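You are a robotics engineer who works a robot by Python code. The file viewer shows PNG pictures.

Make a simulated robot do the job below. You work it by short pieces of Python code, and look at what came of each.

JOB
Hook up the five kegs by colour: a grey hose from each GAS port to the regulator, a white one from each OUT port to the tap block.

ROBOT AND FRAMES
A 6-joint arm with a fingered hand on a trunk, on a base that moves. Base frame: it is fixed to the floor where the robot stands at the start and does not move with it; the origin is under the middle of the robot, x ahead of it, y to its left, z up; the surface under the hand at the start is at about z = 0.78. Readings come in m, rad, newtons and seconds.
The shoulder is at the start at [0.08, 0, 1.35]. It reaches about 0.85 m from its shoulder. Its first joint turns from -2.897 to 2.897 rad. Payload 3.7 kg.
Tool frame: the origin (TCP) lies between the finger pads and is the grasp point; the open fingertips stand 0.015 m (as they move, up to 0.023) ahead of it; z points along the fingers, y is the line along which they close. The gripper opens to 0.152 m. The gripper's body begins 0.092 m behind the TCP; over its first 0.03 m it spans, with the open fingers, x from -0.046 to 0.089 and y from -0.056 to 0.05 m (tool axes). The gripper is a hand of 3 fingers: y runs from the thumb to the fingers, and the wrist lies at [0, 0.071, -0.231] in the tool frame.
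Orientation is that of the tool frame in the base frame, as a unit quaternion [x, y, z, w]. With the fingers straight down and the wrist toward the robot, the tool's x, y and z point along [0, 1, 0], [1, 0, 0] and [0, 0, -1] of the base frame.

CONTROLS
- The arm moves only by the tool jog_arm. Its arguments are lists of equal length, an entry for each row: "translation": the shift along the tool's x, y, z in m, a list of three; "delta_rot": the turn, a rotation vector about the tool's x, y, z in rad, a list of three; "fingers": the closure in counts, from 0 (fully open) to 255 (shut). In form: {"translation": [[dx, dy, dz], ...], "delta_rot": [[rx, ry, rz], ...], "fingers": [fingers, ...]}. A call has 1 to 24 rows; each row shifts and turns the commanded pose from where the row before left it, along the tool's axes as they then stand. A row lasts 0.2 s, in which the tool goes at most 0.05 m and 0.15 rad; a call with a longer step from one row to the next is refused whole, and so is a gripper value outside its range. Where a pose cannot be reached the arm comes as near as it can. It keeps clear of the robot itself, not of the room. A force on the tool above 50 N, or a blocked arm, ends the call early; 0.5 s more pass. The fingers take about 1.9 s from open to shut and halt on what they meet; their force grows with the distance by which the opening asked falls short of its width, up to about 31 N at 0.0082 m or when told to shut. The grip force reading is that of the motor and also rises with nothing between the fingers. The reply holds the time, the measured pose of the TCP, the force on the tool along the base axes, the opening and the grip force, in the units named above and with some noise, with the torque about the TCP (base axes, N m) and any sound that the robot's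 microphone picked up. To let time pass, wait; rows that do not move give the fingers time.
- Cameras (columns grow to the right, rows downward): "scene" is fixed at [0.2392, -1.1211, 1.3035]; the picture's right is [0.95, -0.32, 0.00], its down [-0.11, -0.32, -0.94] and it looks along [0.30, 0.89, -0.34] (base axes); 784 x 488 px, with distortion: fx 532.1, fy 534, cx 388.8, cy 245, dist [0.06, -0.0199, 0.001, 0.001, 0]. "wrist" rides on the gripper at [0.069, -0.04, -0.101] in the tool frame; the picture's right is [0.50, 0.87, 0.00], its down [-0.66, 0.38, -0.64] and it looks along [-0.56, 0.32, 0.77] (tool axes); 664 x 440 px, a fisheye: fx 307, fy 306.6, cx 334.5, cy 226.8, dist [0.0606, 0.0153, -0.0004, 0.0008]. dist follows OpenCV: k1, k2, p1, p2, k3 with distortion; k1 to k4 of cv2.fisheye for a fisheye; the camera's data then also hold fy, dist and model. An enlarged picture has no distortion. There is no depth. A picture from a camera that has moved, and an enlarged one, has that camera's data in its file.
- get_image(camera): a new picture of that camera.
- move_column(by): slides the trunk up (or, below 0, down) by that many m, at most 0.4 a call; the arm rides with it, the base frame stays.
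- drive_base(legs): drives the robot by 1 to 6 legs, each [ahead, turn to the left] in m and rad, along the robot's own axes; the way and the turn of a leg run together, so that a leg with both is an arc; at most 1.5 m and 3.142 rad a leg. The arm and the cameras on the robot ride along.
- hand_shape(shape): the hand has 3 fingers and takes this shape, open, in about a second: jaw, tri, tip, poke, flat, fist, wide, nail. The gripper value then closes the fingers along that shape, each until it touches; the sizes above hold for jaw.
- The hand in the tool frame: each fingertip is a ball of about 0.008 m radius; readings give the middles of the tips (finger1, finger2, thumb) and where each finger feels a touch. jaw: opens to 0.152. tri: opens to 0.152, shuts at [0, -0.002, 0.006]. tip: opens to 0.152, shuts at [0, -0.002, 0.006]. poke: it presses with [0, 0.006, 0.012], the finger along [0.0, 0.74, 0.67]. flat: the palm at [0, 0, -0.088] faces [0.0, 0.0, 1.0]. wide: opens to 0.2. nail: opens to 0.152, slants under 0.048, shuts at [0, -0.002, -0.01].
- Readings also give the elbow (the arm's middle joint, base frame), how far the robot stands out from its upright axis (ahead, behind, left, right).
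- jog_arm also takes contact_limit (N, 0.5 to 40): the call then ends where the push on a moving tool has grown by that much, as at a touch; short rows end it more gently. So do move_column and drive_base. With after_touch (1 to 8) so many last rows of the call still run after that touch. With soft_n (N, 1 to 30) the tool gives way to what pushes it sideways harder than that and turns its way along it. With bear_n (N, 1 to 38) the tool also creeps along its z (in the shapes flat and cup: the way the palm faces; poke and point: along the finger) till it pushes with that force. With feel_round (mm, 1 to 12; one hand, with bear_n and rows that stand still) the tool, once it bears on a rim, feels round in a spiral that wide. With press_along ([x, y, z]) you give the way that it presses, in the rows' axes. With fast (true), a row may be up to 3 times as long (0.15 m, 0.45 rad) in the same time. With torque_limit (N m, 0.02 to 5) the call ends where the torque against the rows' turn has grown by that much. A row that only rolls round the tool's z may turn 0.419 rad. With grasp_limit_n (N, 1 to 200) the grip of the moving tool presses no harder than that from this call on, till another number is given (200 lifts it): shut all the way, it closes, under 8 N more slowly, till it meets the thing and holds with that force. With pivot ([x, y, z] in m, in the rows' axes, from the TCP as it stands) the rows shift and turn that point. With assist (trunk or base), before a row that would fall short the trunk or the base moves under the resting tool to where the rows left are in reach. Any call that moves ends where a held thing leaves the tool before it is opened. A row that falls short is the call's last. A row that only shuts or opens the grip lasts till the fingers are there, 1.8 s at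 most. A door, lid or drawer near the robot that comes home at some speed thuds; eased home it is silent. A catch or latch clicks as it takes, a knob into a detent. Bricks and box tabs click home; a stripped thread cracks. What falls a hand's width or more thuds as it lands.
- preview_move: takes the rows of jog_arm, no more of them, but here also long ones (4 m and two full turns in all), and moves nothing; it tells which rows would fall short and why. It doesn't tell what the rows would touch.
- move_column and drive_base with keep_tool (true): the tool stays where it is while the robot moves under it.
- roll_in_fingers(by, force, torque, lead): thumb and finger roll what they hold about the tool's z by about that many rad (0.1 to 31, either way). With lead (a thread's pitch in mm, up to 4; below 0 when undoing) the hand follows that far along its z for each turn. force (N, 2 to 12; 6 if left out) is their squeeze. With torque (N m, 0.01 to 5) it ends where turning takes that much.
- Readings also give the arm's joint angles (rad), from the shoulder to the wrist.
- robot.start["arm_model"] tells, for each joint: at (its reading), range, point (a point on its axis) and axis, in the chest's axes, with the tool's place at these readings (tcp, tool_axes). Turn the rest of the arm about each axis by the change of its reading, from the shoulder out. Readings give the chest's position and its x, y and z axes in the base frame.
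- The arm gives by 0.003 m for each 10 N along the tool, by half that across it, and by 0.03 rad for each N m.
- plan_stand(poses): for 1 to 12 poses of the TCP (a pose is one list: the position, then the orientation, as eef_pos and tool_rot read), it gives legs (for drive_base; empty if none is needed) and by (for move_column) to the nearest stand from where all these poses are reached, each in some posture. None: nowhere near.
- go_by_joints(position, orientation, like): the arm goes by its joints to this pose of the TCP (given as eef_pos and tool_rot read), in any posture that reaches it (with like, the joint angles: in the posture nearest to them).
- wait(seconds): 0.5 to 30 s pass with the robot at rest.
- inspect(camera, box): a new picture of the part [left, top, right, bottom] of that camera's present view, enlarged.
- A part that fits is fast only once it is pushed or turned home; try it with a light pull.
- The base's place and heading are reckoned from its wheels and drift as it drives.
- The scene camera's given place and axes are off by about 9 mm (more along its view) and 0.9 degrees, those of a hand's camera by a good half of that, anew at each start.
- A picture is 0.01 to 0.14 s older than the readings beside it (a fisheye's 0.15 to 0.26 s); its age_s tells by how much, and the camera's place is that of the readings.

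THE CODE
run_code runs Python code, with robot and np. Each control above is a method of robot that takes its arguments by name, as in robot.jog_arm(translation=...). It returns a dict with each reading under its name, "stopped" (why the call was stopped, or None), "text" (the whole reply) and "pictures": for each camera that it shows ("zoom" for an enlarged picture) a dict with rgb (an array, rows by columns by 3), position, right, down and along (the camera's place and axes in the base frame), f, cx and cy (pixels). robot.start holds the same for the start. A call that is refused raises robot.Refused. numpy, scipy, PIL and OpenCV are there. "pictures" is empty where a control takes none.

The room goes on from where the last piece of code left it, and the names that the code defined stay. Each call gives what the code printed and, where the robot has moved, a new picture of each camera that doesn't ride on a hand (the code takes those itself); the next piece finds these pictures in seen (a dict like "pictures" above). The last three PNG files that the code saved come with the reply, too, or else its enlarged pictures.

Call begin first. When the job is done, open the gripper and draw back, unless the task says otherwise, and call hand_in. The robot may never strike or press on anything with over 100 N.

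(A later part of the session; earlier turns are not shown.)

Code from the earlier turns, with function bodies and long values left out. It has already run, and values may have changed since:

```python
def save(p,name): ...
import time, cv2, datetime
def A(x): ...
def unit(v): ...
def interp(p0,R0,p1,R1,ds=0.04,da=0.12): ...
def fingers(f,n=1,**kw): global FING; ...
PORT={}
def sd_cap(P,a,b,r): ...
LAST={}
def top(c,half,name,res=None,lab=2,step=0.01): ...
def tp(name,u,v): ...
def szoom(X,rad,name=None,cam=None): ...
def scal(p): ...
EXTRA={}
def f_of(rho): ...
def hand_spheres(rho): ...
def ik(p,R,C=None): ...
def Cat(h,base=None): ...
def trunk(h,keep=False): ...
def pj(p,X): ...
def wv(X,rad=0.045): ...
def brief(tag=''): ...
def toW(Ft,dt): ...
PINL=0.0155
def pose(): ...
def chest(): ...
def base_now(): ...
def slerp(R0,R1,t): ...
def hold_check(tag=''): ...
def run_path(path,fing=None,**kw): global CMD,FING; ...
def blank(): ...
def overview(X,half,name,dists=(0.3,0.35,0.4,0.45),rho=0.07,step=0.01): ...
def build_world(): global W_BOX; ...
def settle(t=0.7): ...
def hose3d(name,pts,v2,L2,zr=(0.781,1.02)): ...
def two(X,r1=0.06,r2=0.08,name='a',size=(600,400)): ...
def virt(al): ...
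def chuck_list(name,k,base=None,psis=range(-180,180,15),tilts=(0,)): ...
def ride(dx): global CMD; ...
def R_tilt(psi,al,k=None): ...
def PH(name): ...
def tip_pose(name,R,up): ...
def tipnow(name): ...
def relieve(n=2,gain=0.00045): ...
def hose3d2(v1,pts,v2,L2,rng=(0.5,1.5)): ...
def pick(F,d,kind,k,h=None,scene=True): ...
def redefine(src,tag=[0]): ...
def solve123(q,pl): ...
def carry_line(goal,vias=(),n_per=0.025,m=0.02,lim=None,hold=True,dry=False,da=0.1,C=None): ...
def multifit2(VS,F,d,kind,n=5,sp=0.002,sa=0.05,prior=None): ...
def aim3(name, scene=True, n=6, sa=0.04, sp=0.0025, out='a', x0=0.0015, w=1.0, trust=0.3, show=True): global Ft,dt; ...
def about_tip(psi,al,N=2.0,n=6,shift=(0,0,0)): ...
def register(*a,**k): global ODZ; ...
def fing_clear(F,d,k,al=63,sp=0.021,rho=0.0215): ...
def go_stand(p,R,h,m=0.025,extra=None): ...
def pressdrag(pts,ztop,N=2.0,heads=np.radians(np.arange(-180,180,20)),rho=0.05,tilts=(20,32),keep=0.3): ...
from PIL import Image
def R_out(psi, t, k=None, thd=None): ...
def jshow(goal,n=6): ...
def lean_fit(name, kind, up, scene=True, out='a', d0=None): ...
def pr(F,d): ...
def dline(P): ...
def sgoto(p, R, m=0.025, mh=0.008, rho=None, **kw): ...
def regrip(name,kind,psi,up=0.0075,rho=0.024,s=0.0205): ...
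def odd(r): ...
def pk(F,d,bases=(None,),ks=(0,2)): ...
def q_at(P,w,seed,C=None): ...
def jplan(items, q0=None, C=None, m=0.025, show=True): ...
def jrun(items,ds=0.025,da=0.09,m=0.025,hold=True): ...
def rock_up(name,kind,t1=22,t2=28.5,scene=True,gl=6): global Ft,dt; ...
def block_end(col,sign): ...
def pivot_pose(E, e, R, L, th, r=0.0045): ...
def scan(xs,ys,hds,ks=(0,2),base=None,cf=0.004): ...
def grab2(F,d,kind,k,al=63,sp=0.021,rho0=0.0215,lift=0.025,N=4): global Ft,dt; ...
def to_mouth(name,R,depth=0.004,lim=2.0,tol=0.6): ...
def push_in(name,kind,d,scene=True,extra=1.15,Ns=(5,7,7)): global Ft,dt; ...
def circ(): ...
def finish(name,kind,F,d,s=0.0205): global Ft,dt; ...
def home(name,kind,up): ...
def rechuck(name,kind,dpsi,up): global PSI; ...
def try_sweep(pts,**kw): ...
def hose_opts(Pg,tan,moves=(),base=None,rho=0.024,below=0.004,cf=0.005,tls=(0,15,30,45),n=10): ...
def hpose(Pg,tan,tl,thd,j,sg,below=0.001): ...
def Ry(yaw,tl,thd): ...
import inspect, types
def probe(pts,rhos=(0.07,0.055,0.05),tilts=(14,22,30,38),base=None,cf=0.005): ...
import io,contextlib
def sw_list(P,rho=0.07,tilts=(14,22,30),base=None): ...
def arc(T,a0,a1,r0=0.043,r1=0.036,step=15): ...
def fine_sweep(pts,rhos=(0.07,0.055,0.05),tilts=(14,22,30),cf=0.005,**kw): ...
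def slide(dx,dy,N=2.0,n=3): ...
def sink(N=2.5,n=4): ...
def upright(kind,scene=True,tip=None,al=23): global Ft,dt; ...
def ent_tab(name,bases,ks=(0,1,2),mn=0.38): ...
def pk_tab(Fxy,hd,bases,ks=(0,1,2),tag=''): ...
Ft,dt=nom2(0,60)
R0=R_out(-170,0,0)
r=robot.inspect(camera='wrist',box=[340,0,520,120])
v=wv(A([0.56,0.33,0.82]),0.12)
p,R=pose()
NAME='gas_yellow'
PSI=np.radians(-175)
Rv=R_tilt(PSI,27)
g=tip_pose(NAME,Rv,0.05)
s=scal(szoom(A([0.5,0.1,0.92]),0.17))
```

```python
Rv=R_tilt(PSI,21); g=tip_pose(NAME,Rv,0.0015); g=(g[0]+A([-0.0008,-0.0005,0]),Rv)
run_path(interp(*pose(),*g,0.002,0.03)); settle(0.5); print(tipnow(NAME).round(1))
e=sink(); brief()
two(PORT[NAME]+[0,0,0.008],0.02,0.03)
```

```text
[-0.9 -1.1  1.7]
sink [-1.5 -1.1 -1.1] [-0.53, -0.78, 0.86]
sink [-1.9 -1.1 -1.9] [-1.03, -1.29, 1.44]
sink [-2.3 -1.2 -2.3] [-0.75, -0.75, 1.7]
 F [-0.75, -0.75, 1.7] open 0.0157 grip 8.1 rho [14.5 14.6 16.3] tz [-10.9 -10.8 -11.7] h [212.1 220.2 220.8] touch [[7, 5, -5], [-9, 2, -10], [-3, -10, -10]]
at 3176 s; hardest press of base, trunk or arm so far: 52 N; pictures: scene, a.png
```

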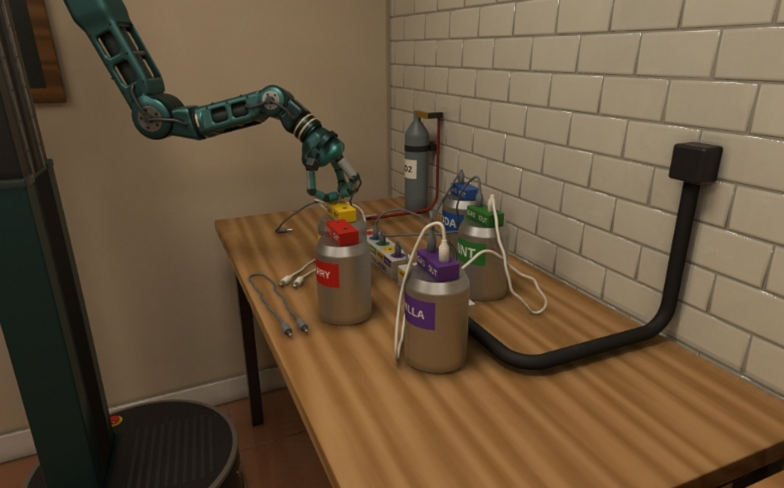

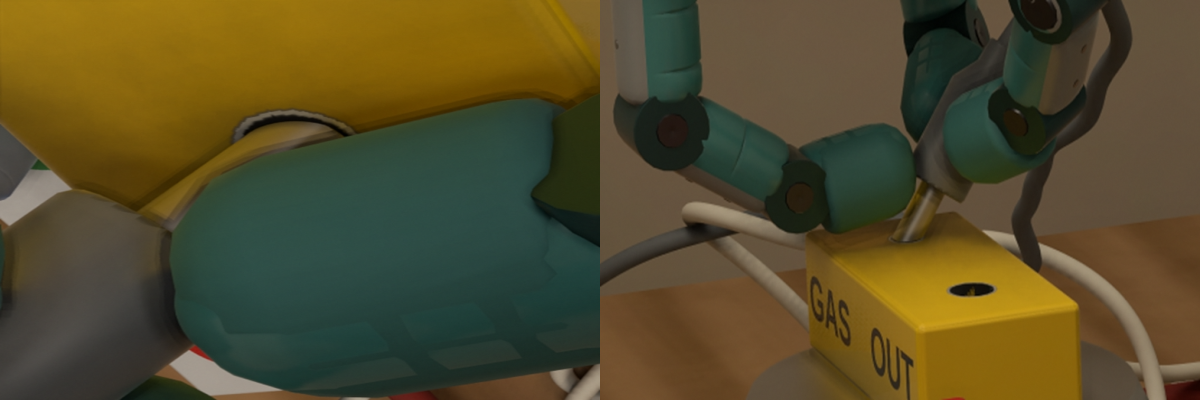

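```python
F,d=toW(Ft,dt); Tip=F+PINL*d; Tip[:2]=(Tip[:2]+PH(NAME)[:2])/2
F,d=upright('g',tip=Tip,al=20)
```

```text
end q [ 0.45  0.24  1.62 -0.24 -0.97 -2.47] 0.47
None {}
rocked F [1.8, 1.2, 2.1] open 0.0145 grip 7.9 rho [ 8.  16.4 15.4] tz [-13.9 -10.2  -9.4] h [218.3 220.4 219.7] touch [None, [-11, 2, -8], [-4, -10, -7]]
lean fit: face [ 1.4 -0.6 12.4] d [-0.051 -0.009 -0.999] tilt 3.0 depth 3.1 [(80, 87, 173), (110, 127, 187)]
alpha 23.1 side -0.6  sp 13.1  axis offset from pinch (u,v,z) mm [ 0.8 -2.4 -0.4]
at 3180 s; hardest press of base, trunk or arm so far: 52 N; pictures: scene, a.png
```

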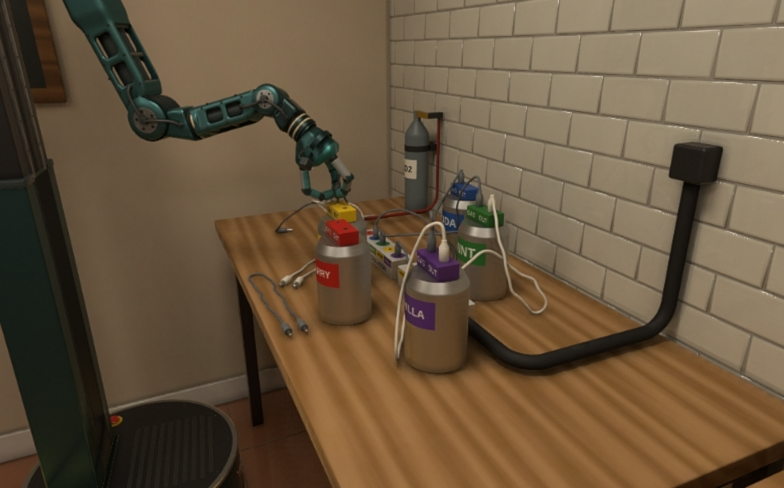

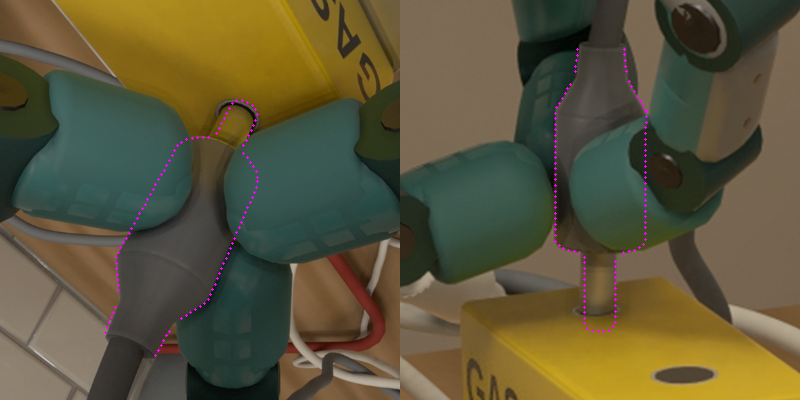

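```python
F,d=push_in(NAME,'g',d)
dep=(PINL-(F[2]-PH(NAME)[2]))*1000; print(dep)
chuck_list(NAME,0,psis=[150,165,180,-165,-150])
```

```text
turned [-0.2 -0.8 -3.4]
 F [1.81, 1.77, 2.99] open 0.014 grip 12.0 rho [ 7.  16.4 16.4] tz [-16.5 -10.2 -10.2] h [220.  220.2 220. ] touch [[0, 1, -10], [-11, 2, -6], [-4, -10, -6]]
5 [-0.1 -0.9 -4. ] [1.78, 1.81, 3.41]
7 [-0.6  0.4 -8.4] [1.91, 1.3, 3.84]
7 [-0.3 -0.9 -9.1] [1.85, 0.96, 5.98]
 F [1.85, 0.96, 5.98] open 0.0145 grip 12.1 rho [ 7.4 16.8 15.8] tz [-15.6 -10.7 -11. ] h [213.3 215.3 215.2] touch [[-1, 0, -10], [-11, 2, -5], [-4, -10, -6]]
lean fit: face [-0.2  0.3  7. ] d [-0.006 -0.045 -0.999] tilt 2.6 depth 8.5 [(82, 87, 178), (109, 122, 188)]
alpha 24.1 side -2.7  sp 13.7  axis offset from pinch (u,v,z) mm [ 0.2 -0.4 -0.1]
8.514272086490623
   chuck (0.6, 150, 0, 1.48, 0.31, 0.079, 0.011) [0.31, 0.59, 1.14, -0.66, -1.5, -1.91]
   chuck (0.6, 165, 0, 1.48, 0.42, 0.079, 0.011) [0.32, 0.53, 1.25, -0.58, -1.38, -2.16]
   chuck (0.6, 180, 0, 1.48, 0.44, 0.079, 0.011) [0.35, 0.48, 1.33, -0.45, -1.27, -2.43]
   chuck (0.47, -165, 0, 1.48, 0.17, 0.079, 0.011) [0.39, 0.45, 1.38, -0.28, -1.19, -2.72]
at 3188 s; hardest press of base, trunk or arm so far: 52 N; pictures: scene, a.png
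```

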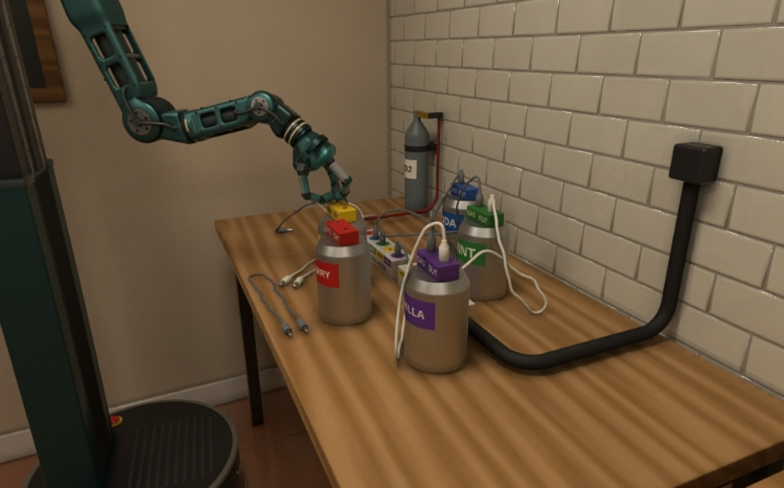

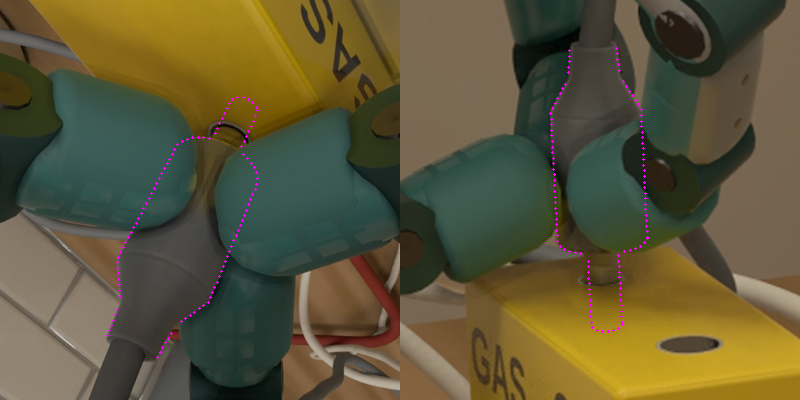

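```python
sn=home(NAME,'g',0.007); print(sn)
```

```text
open F [0.6, -0.03, -0.4] open 0.0322 grip 0.1 rho [23.9 24.3 25.1] tz [-10.2 -10.3  -9.4] h [206.1 220.4 219.8] touch []
chuck pose (14, 8, 0.0185) 0.42
upright F [0.03, 0.16, 0.12] open 0.0322 grip 0.1 rho [23.9 24.3 25.1] tz [-10.2 -10.3  -9.4] h [221.9 222.  221.3] touch []
  fit 125 tip [503.9   7.6 966.9] [-0.0069 -0.0098 -0.9999] [(125, 128, 137)] []
  fit 122 tip [503.9   7.6 966.9] [-0.0072 -0.0101 -0.9999] [(122, 129, 138)] []
standing [ 2.  -0.7  7. ] [-0.007 -0.01  -1.   ]
chuck F [-1.04, -0.31, 0.23] open 0.0121 grip 4.5 rho [12.1 17.  13. ] tz [-10.3  -9.6  -9.9] h [222.7 222.  222.4] touch [[2, 4, -8], [-9, 5, -11], [-1, -7, -9]]
chuck F [-0.75, -0.51, -0.39] open 0.0108 grip 10.2 rho [12.1 16.3 13. ] tz [-10.3 -10.5  -9.9] h [222.9 223.1 222.6] touch [[4, 5, -6], [-9, 5, -10], [-3, -7, -7]]
centre off [-2.3  0.7] [-0.75 -0.51]
6N tip xy [ 2.1 -0.9] depth 8.7 tilt 0.3 F [-1.36, -0.99, 5.16] grip 30.8 0.0094 []
12N tip xy [ 2.2 -0.1] depth 10.6 tilt 0.6 F [-2.55, -1.17, 9.78] grip 30.8 0.0094 []
21N tip xy [ 3.2 -1.7] depth 14.9 tilt 0.9 F [-3.89, -0.53, 17.36] grip 31.0 0.0102 ['heard: snap']
    {'heard': 'snap'} None
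pressed F [-3.89, -0.53, 17.36] open 0.0102 grip 31.0 rho [12.1 15.8 13. ] tz [-10.3 -10.6  -9.9] h [216.3 216.8 216.4] touch [[4, 5, -3], [-10, 3, -5], [-3, -7, -5]]
eased tip xy [ 2.7 -2.1] depth 14.5 tilt 0.2 F [-3.85, -1.07, 7.48] grip 31.1 0.0093 []
SNAP
open F [-0.84, 0.15, 0.01] open 0.0332 grip 0.0 rho [24.8 24.4 23.1] tz [ -9.9  -9.3 -10.5] h [215.3 214.7 216. ] touch []
up F [1.4, -1.2, 0.5] open 0.0329 grip 0.1 rho [24.8 24.4 23.1] tz [ -9.9  -9.3 -10.5] h [284.7 284.1 285.4] touch []
True
at 3212 s; hardest press of base, trunk or arm so far: 52 N; pictures: scene, a.png, b.png, c.png
```

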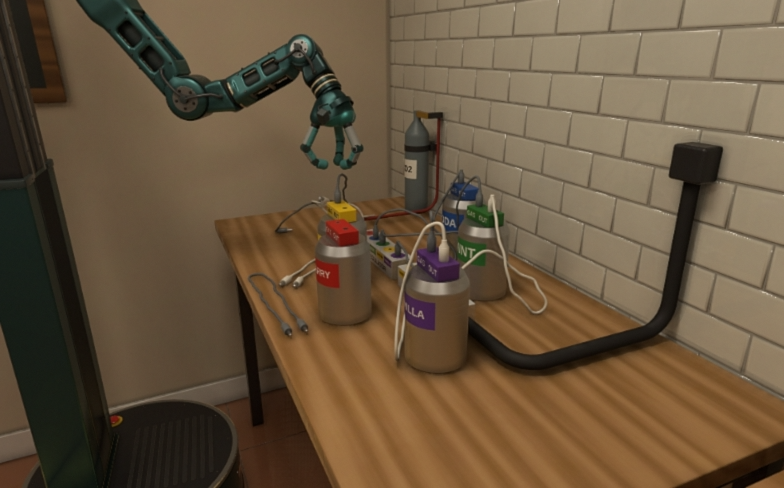

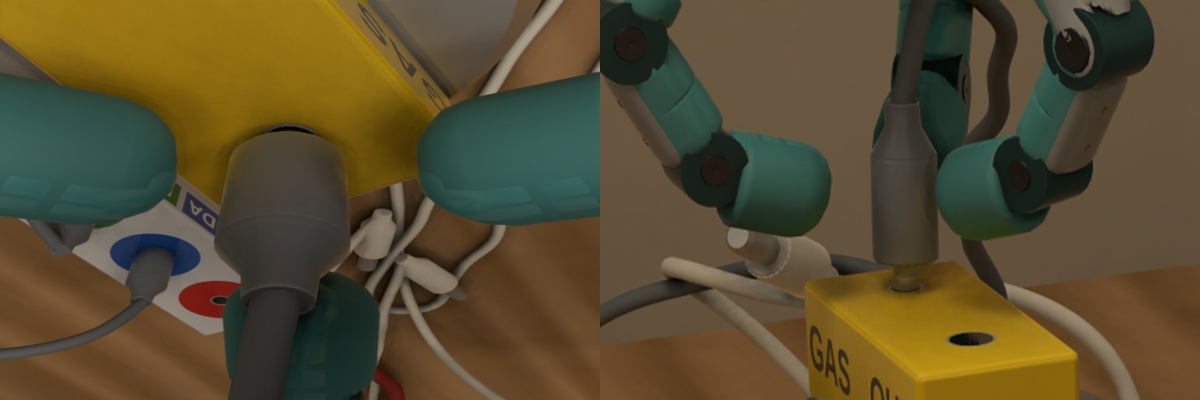

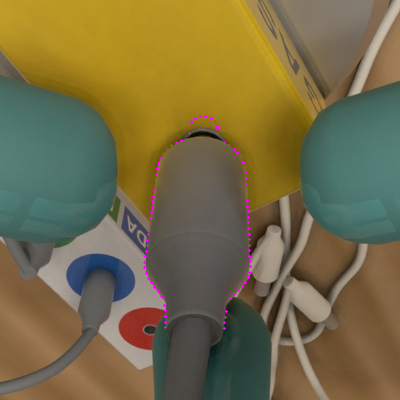

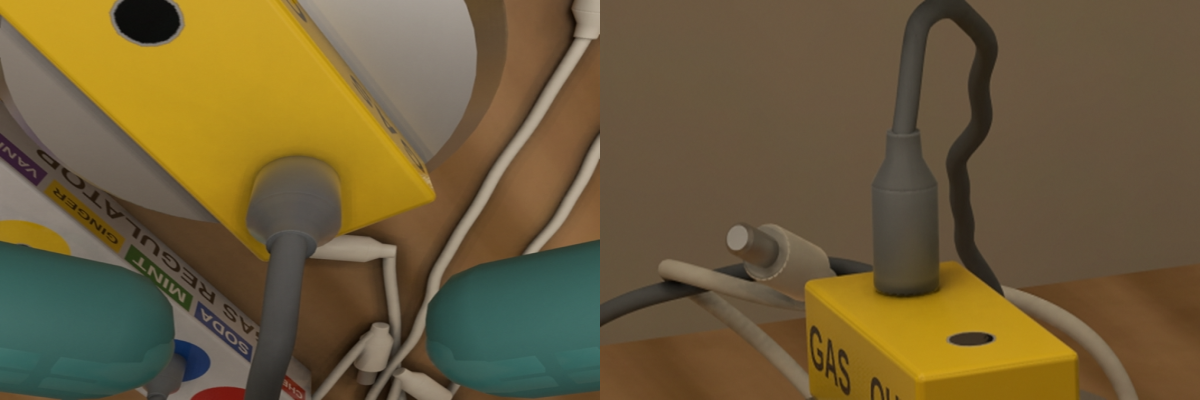

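```python
EXTRA['gas_yellow']=(PORT['gas_yellow']+[0,0,0.006],PORT['gas_yellow']+[0,0,0.06],0.008); build_world()
p,R=pose(); sgoto(p+[-0.02,0.02,0.05],R)
overview((0.52,0.28),0.24,'a',dists=(0.45,0.5),step=0.02)
SC=scal(szoom(A([0.52,0.28,0.86]),0.17)); Image.fromarray(SC['rgb']).save('b.png')
```

```text
at 3224 s; hardest press of base, trunk or arm so far: 52 N; pictures: scene, a.png, b.png
```

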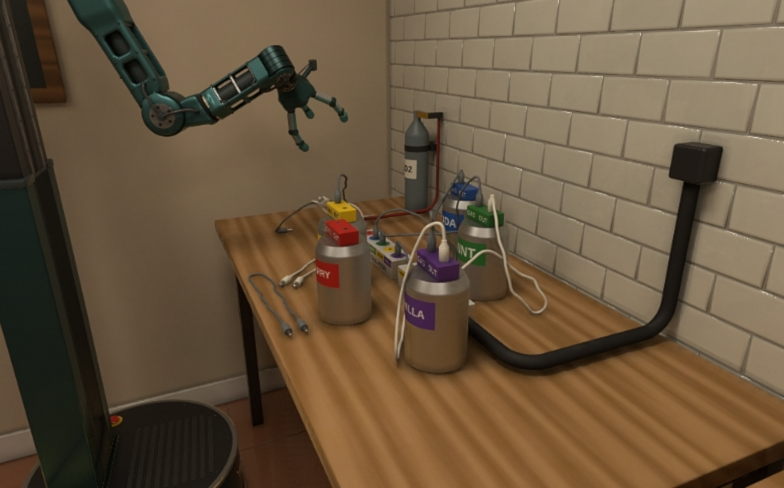

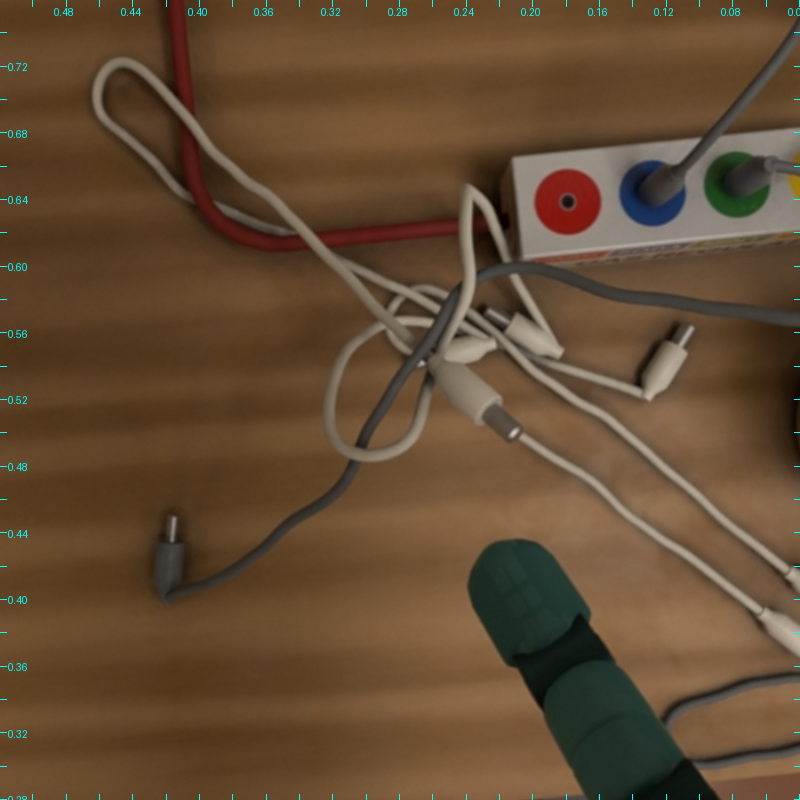

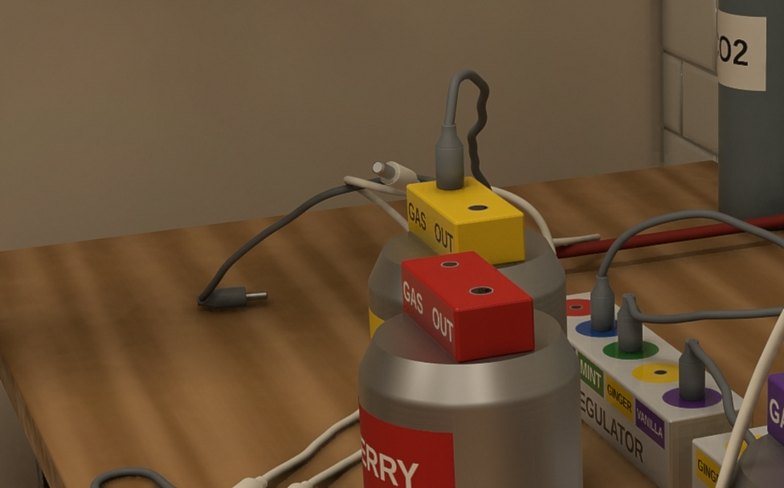

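```python
top(A([0.52,0.28,0.788]),0.1,'c')
W=hose3d('a',[(330,415),(345,448),(370,459),(400,450),(420,425)],SC,[(405,225),(375,203),(352,188),(346,181),(352,177),(375,183),(405,191)])
print(LAST['a'][3]['position'])
G=hose3d('a',[(170,596),(240,570),(300,513),(345,480),(380,410)],SC,[(200,300),(225,270),(260,237),(310,203),(345,187),(380,180)])
```

```text
(330, 415) [0.513  0.3124 0.884 ] 0.0
(345, 448) [0.4991 0.3038 0.905 ] 0.2
(370, 459) [0.4941 0.2929 0.903 ] 0.3
(400, 450) [0.4985 0.2797 0.91  ] 0.2
(420, 425) [0.5092 0.2711 0.908 ] 0.0
[0.5209 0.2799 1.2183]
(170, 596) [0.4049 0.4145 0.798 ] 0.1
(240, 570) [0.4309 0.3634 0.843 ] 0.2
(300, 513) [0.4667 0.3269 0.88  ] 0.5
(345, 480) [0.4839 0.3045 0.895 ] 0.5
(380, 410) [0.5157 0.2885 0.905 ] 0.4
at 3224 s; hardest press of base, trunk or arm so far: 52 N; pictures: c.png
```

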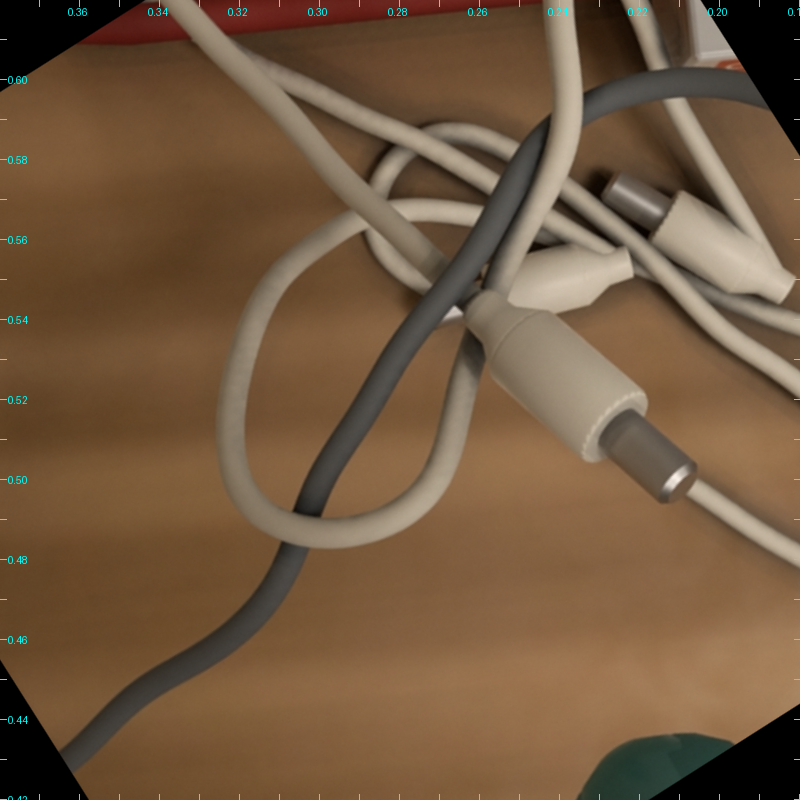

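```python
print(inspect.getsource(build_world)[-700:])
oc=LAST['c'][3]['position']
def atz(name,u,v,z):
    o=LAST[name][3]['position']; X=tp(name,u,v); return o+(X-o)*(z-o[2])/(X[2]-o[2])
STR={'g1':(G[2],G[3],0.003),'g2':(G[3],G[4],0.003),'g3':(G[4],atz('c',540,130,0.905),0.003),'w3p':(atz('c',490,310,0.915),atz('c',670,470,0.935),0.008),'w3s':(atz('c',450,280,0.905),atz('c',230,50,0.86),0.003)}
def sd_str(P): return np.min([sd_cap(P,a,b,r) for a,b,r in STR.values()],0)
def hose_opts2(Pg,tan,moves,rho=0.021,below=0.002,tls=(0,15,30,45,60),base=None,n=6):
    with contextlib.redirect_stdout(io.StringIO()): o=hose_opts(Pg,tan,moves,base,rho=rho,below=below,tls=tls,n=0)
    H=hand_spheres(rho); out=[]
    for x in o:
        p,R=x[2],x[3]; c=min((sd_str(p-s*R[:,2]+H[:,:3]@R.T)-H[:,3]).min() for s in (0,0.015,0.03)); out.append((round(float(c),4),)+x)
    out.sort(key=lambda x:-min(x[0],0.008)*100-x[1])
    for x in out[:n]: print('  ',x[0],round(x[1],2),x[2],x[5:],ik(x[3],x[4],Cat(x[2],base)).round(2))
    return out
P1=A([0.513,0.3124,0.884]); t1=unit(atz('c',262,300,0.868)-W[1]); P2=(W[3]+W[4])/2; t2=unit(W[4]-W[3])
for P,t in ((P1,t1),(P2,t2)):
    print(P,t); O=hose_opts2(P,t,[A([0.40,0.55,0.85])])
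blank()
```

```text
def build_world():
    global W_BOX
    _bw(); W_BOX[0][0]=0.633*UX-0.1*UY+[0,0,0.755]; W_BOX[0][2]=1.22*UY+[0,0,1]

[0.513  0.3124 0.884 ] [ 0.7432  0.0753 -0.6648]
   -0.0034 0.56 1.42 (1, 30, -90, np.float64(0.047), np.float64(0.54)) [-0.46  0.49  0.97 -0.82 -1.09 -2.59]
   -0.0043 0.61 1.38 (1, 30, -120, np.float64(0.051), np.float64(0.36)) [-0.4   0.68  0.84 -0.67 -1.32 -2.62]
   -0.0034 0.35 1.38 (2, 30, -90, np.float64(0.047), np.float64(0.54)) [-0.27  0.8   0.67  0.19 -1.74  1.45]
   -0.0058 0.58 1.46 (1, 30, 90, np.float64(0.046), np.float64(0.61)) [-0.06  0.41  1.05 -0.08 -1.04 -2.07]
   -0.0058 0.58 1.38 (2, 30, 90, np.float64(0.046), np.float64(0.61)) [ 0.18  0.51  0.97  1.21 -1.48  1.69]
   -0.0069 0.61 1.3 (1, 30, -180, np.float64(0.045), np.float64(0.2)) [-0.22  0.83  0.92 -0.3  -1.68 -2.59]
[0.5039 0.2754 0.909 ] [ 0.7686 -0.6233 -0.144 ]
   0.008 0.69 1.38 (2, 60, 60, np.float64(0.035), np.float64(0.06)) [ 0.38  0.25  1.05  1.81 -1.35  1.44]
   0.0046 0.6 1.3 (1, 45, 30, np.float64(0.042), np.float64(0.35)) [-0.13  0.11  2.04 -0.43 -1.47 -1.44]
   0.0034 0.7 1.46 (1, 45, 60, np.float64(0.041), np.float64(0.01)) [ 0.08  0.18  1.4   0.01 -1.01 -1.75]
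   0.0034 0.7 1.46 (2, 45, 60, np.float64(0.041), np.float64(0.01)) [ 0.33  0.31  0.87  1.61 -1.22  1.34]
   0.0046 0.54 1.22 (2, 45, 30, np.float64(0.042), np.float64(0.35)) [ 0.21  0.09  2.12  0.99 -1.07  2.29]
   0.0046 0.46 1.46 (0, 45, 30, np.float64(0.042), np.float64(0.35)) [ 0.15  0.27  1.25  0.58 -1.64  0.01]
at 3224 s; hardest press of base, trunk or arm so far: 52 N; pictures: a.png
```

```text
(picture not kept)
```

```python
o=[x for x in O if x[5:8]==(1,45,60)][0]; hp,hR=o[3],o[4]
fingers(f_of(0.022),1,grasp_limit_n=5)
EXTRA['heap']=(A([0.5,0.28,0.88]),A([0.56,0.1,0.97]),0.02); build_world()
go_stand(hp-0.09*hR[:,2],hR,1.46,m=0.02); del EXTRA['heap']; build_world()
sgoto(hp-0.04*hR[:,2],hR,ds=0.02); settle(0.6)
def mark2(X,r=0.05,name='a',pts=()):
    v=wv(X,r); s=scal(szoom(X,r)); T=[]
    for w in (v,s):
        im=w['rgb'].copy()
        for Y,col in [(X,(255,0,255))]+[(y,(0,255,255)) for y in pts]:
            u=pj(w,A(Y)[None])[0]; cv2.circle(im,(int(u[0]),int(u[1])),5,col,2)
        T.append(cv2.resize(im,(int(im.shape[1]*520/im.shape[0]),520)))
    Image.fromarray(np.concatenate(T,1)).save(name+'.png'); return v,s
v,s=mark2(P2,0.05,pts=W)
```

```text
at 3236 s; hardest press of base, trunk or arm so far: 52 N; pictures: scene, a.png
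```

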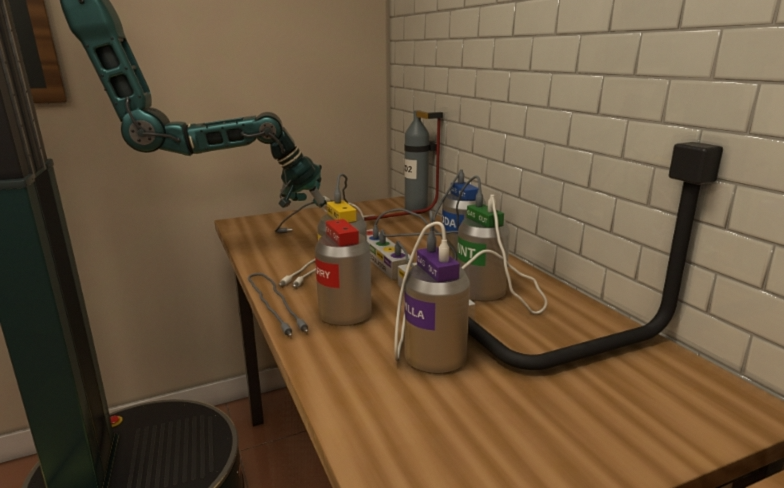

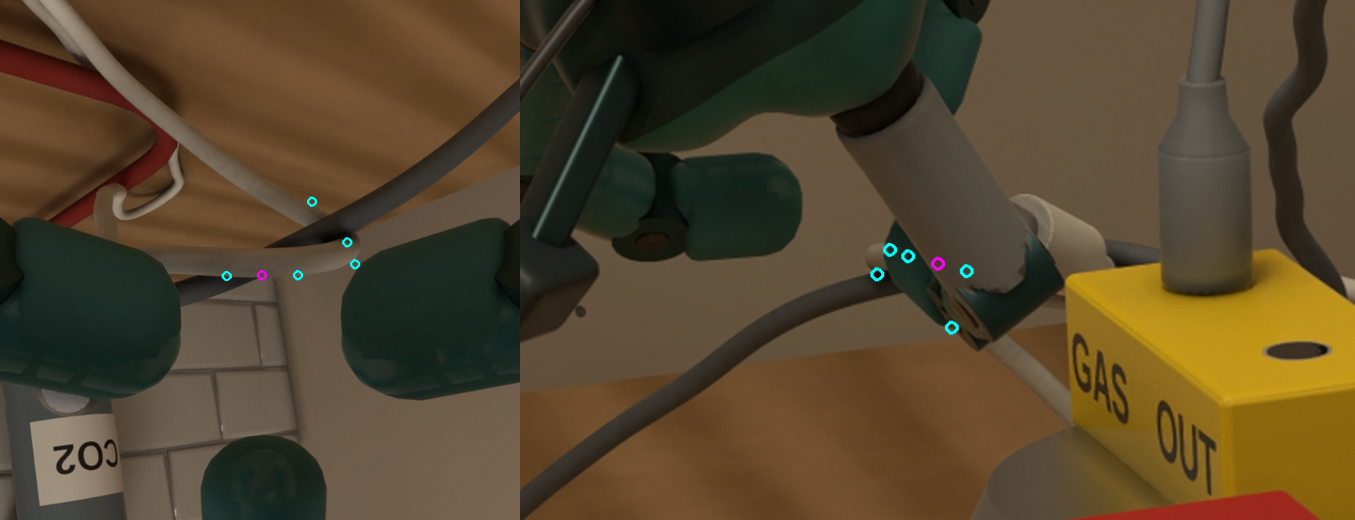

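```python
sh=-A(v['down'])*0.003; hp2=hp+sh; print(sh)
sgoto(hp2,hR,ds=0.008,contact_limit=3); settle(0.5); v,s=mark2(P2+sh,0.04,name='b')
fingers(255,1,grasp_limit_n=7); settle(0.5); brief('shut')
v,s=mark2(P2+sh,0.05)
```

```text
[-0.0005  0.0001 -0.003 ]
shut F [0.15, -0.2, 0.68] open 0.0044 grip 7.0 rho [12.3  9.7 13.5] tz [-9.8 -9.  -9.3] h [120.4 129.1 116.2] touch []
at 3241 s; hardest press of base, trunk or arm so far: 52 N; pictures: scene, b.png, a.png
```

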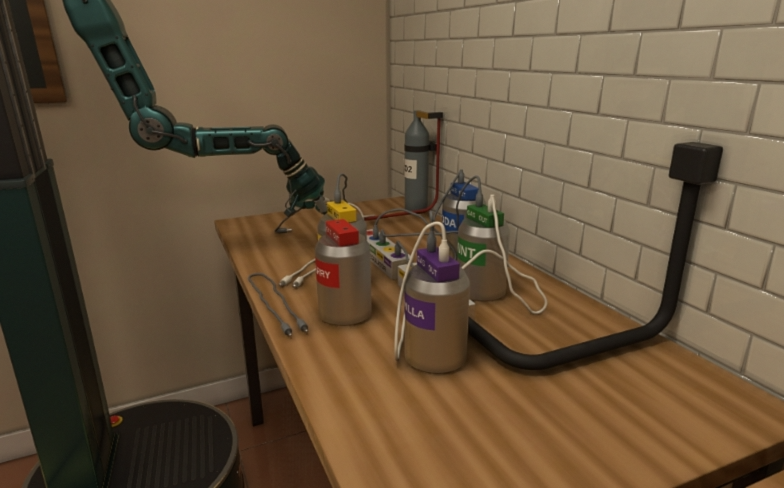

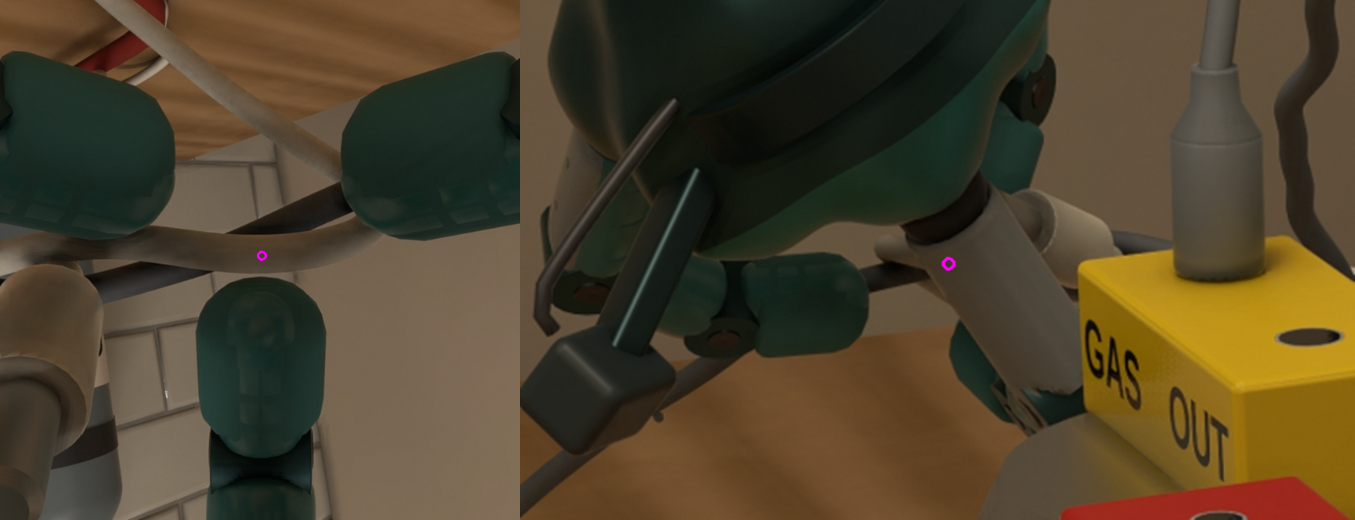

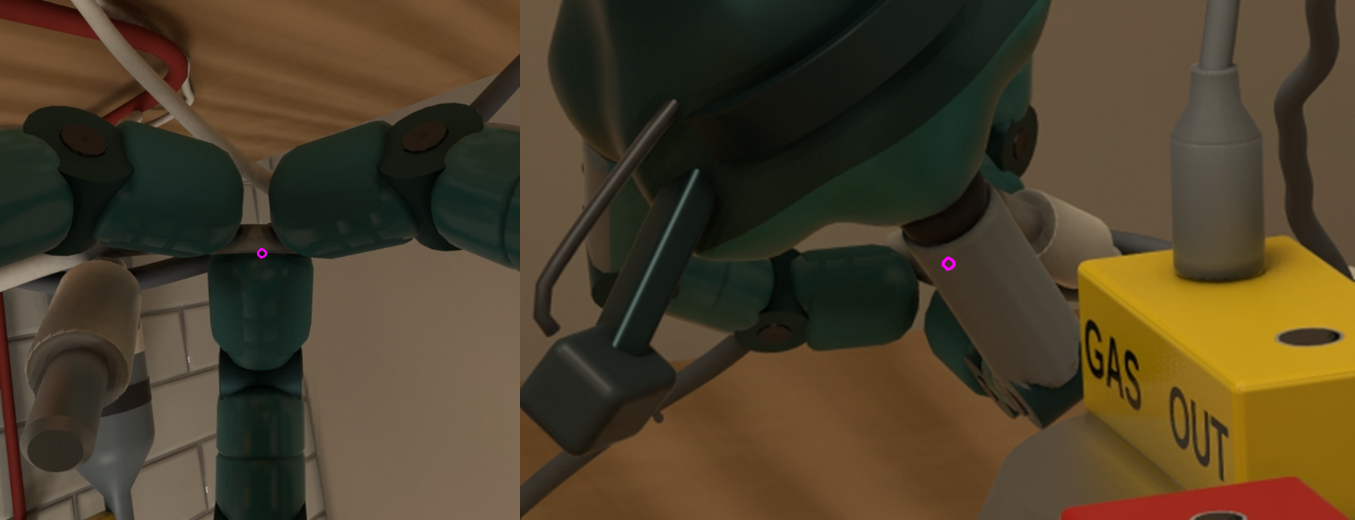

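```python
fingers(255,2,grasp_limit_n=12); p,R=pose()
def pull(P,R=None,lim=5,ds=0.005):
    p0,R0_=pose(); R=R0_ if R is None else R
    try: sgoto(A(P),R,ds=ds,da=0.04,contact_limit=lim)
    except AssertionError as e: print('pull:',e)
    settle(0.5); brief('pulled'); print(pose()[0])
pull(p+A([-0.05,0.12,-0.01]))
def look2(X,r=0.17,name='a'):
    s=scal(szoom(X,r)); w=robot.get_image(camera='wrist')['pictures']['wrist']
    Image.fromarray(np.concatenate([s['rgb'],cv2.resize(w['rgb'],(736,488))],1)).save(name+'.png'); return s
look2(A([0.48,0.35,0.87]))
```

```text
pulled F [0.06, -1.04, 0.12] open 0.0045 grip 11.9 rho [12.3  9.6 12. ] tz [ -9.8  -8.3 -10.2] h [109.9 118.1 106.9] touch []
[0.4568 0.4001 0.8855]
at 3248 s; hardest press of base, trunk or arm so far: 52 N; pictures: scene, a.png
```

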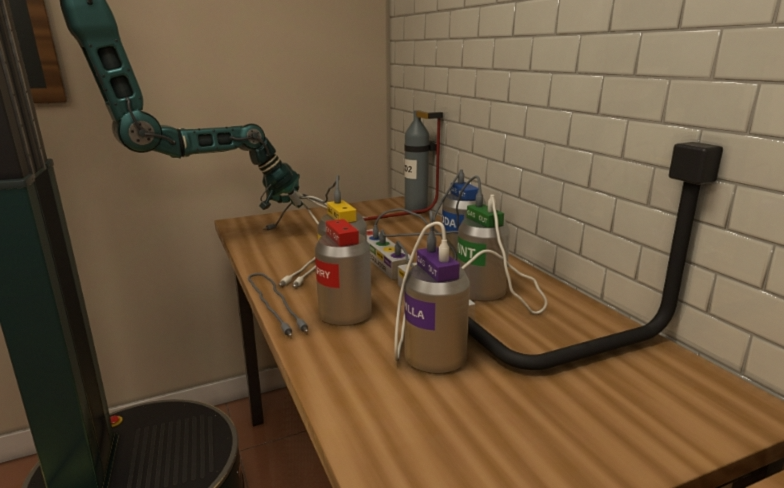

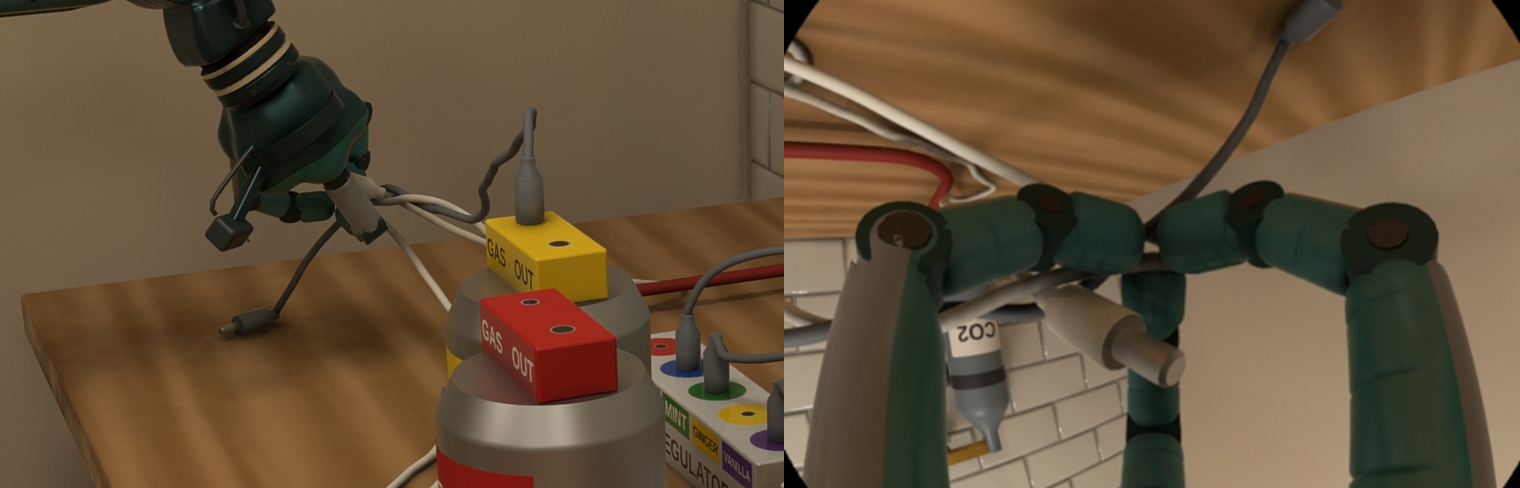

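```python
pull(A([0.44,0.50,0.845])); look2(A([0.48,0.42,0.85]),name='b')
pull(A([0.435,0.585,0.835])); look2(A([0.48,0.45,0.85]))
```

```text
pulled F [0.06, -0.77, -0.16] open 0.0045 grip 12.6 rho [12.3  9.6 12. ] tz [ -9.8  -8.3 -10.2] h [69.2 77.4 66.2] touch []
[0.44   0.4986 0.8448]
pulled F [-0.23, -0.74, 0.03] open 0.0045 grip 10.0 rho [12.3  9.6 12. ] tz [ -9.8  -8.3 -10.2] h [58.6 66.8 55.6] touch []
[0.4337 0.5844 0.8342]
at 3259 s; hardest press of base, trunk or arm so far: 52 N; pictures: scene, b.png, a.png
```

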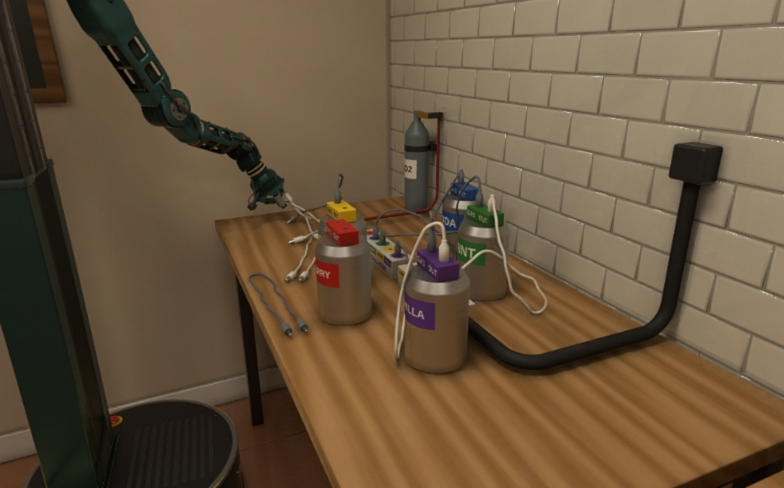

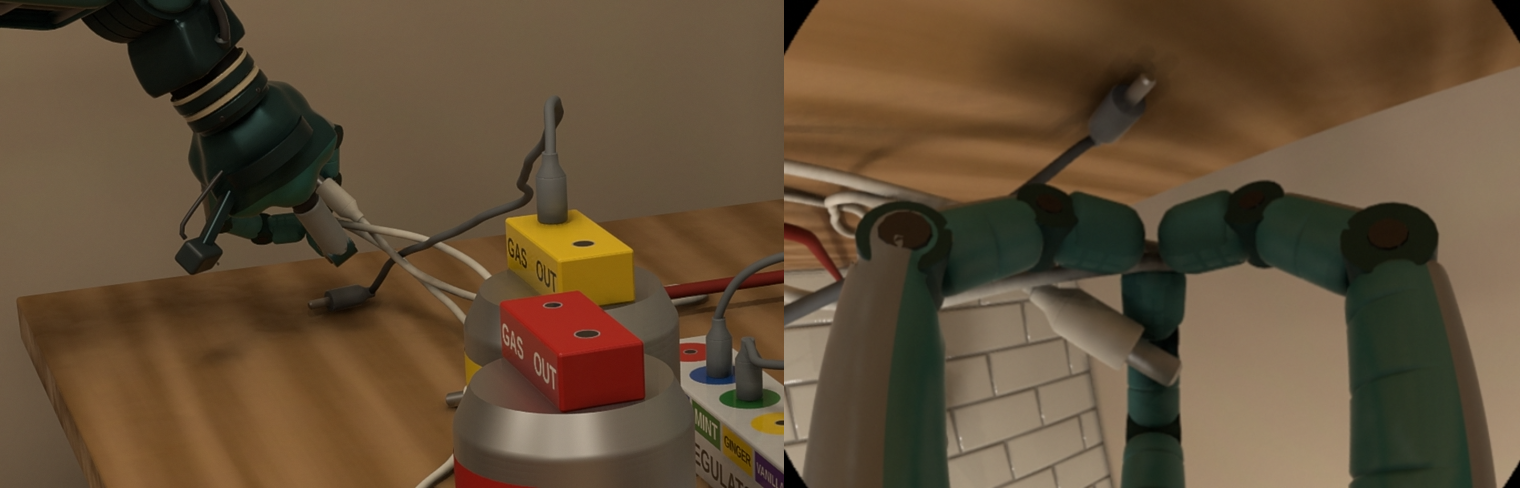

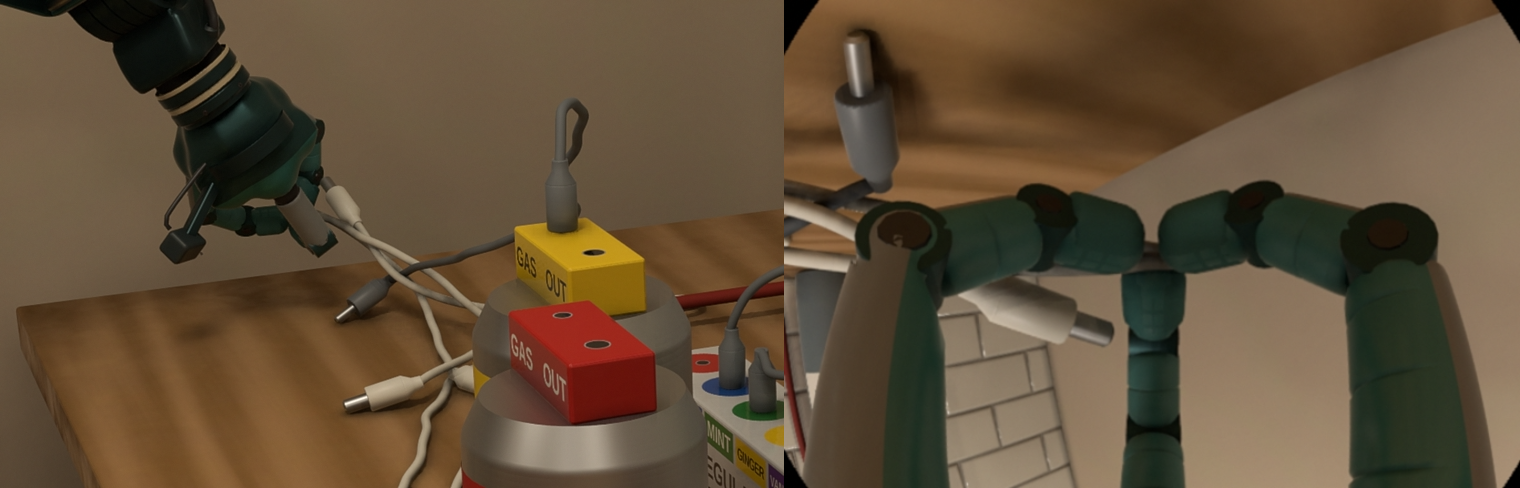

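```python
pull(A([0.45,0.655,0.835])); look2(A([0.48,0.47,0.83]))
```

```text
pull: no ik
pulled F [-0.02, -0.2, -0.51] open 0.0043 grip 10.9 rho [12.3  9.6 12. ] tz [ -9.8  -8.3 -10.2] h [58.5 66.7 55.5] touch []
[0.4337 0.5842 0.8341]
at 3259 s; hardest press of base, trunk or arm so far: 52 N; pictures: scene, a.png
```

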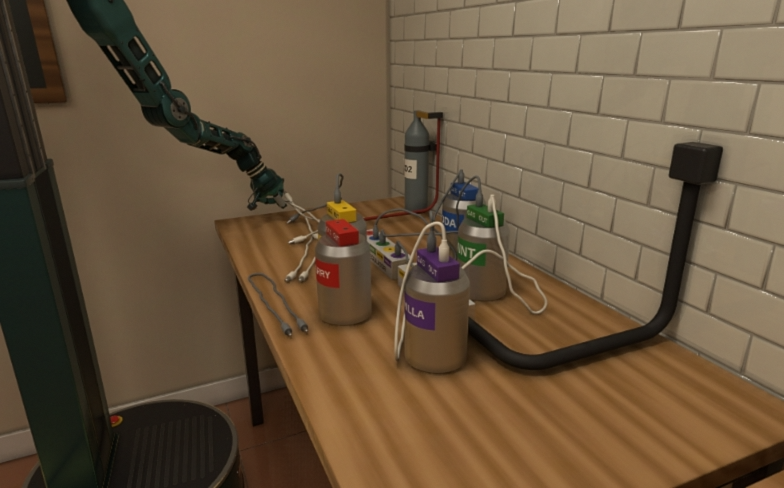

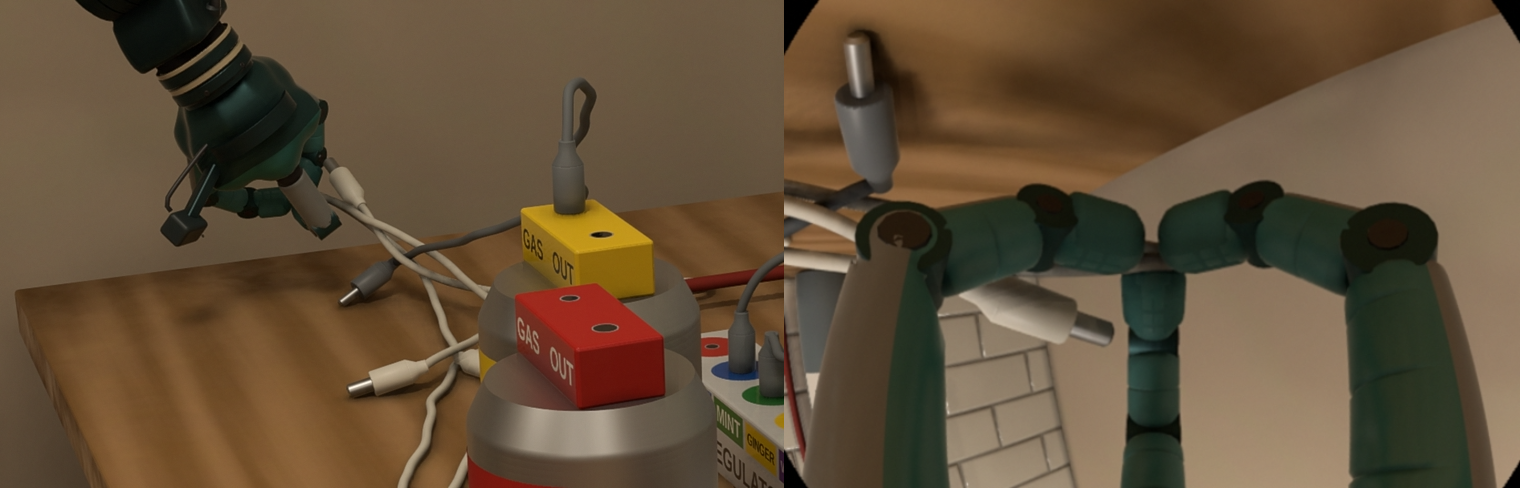

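```python
trunk(1.34,keep=True); print(pose()[0],chest()[0])
r=robot.inspect(camera='wrist',box=[0,100,200,300]); save(r['pictures']['zoom'],'b.png')
pull(A([0.45,0.655,0.835])); look2(A([0.48,0.47,0.83]))
```

```text
[0.4338 0.5841 0.8341] [-0.038   0.2208  1.3402]
pulled F [0.3, -0.68, -0.22] open 0.0042 grip 11.4 rho [12.3  9.6 12. ] tz [ -9.8  -8.3 -10.2] h [61.2 69.4 58.2] touch []
[0.4487 0.6547 0.8368]
at 3266 s; hardest press of base, trunk or arm so far: 52 N; pictures: scene, b.png, a.png
```

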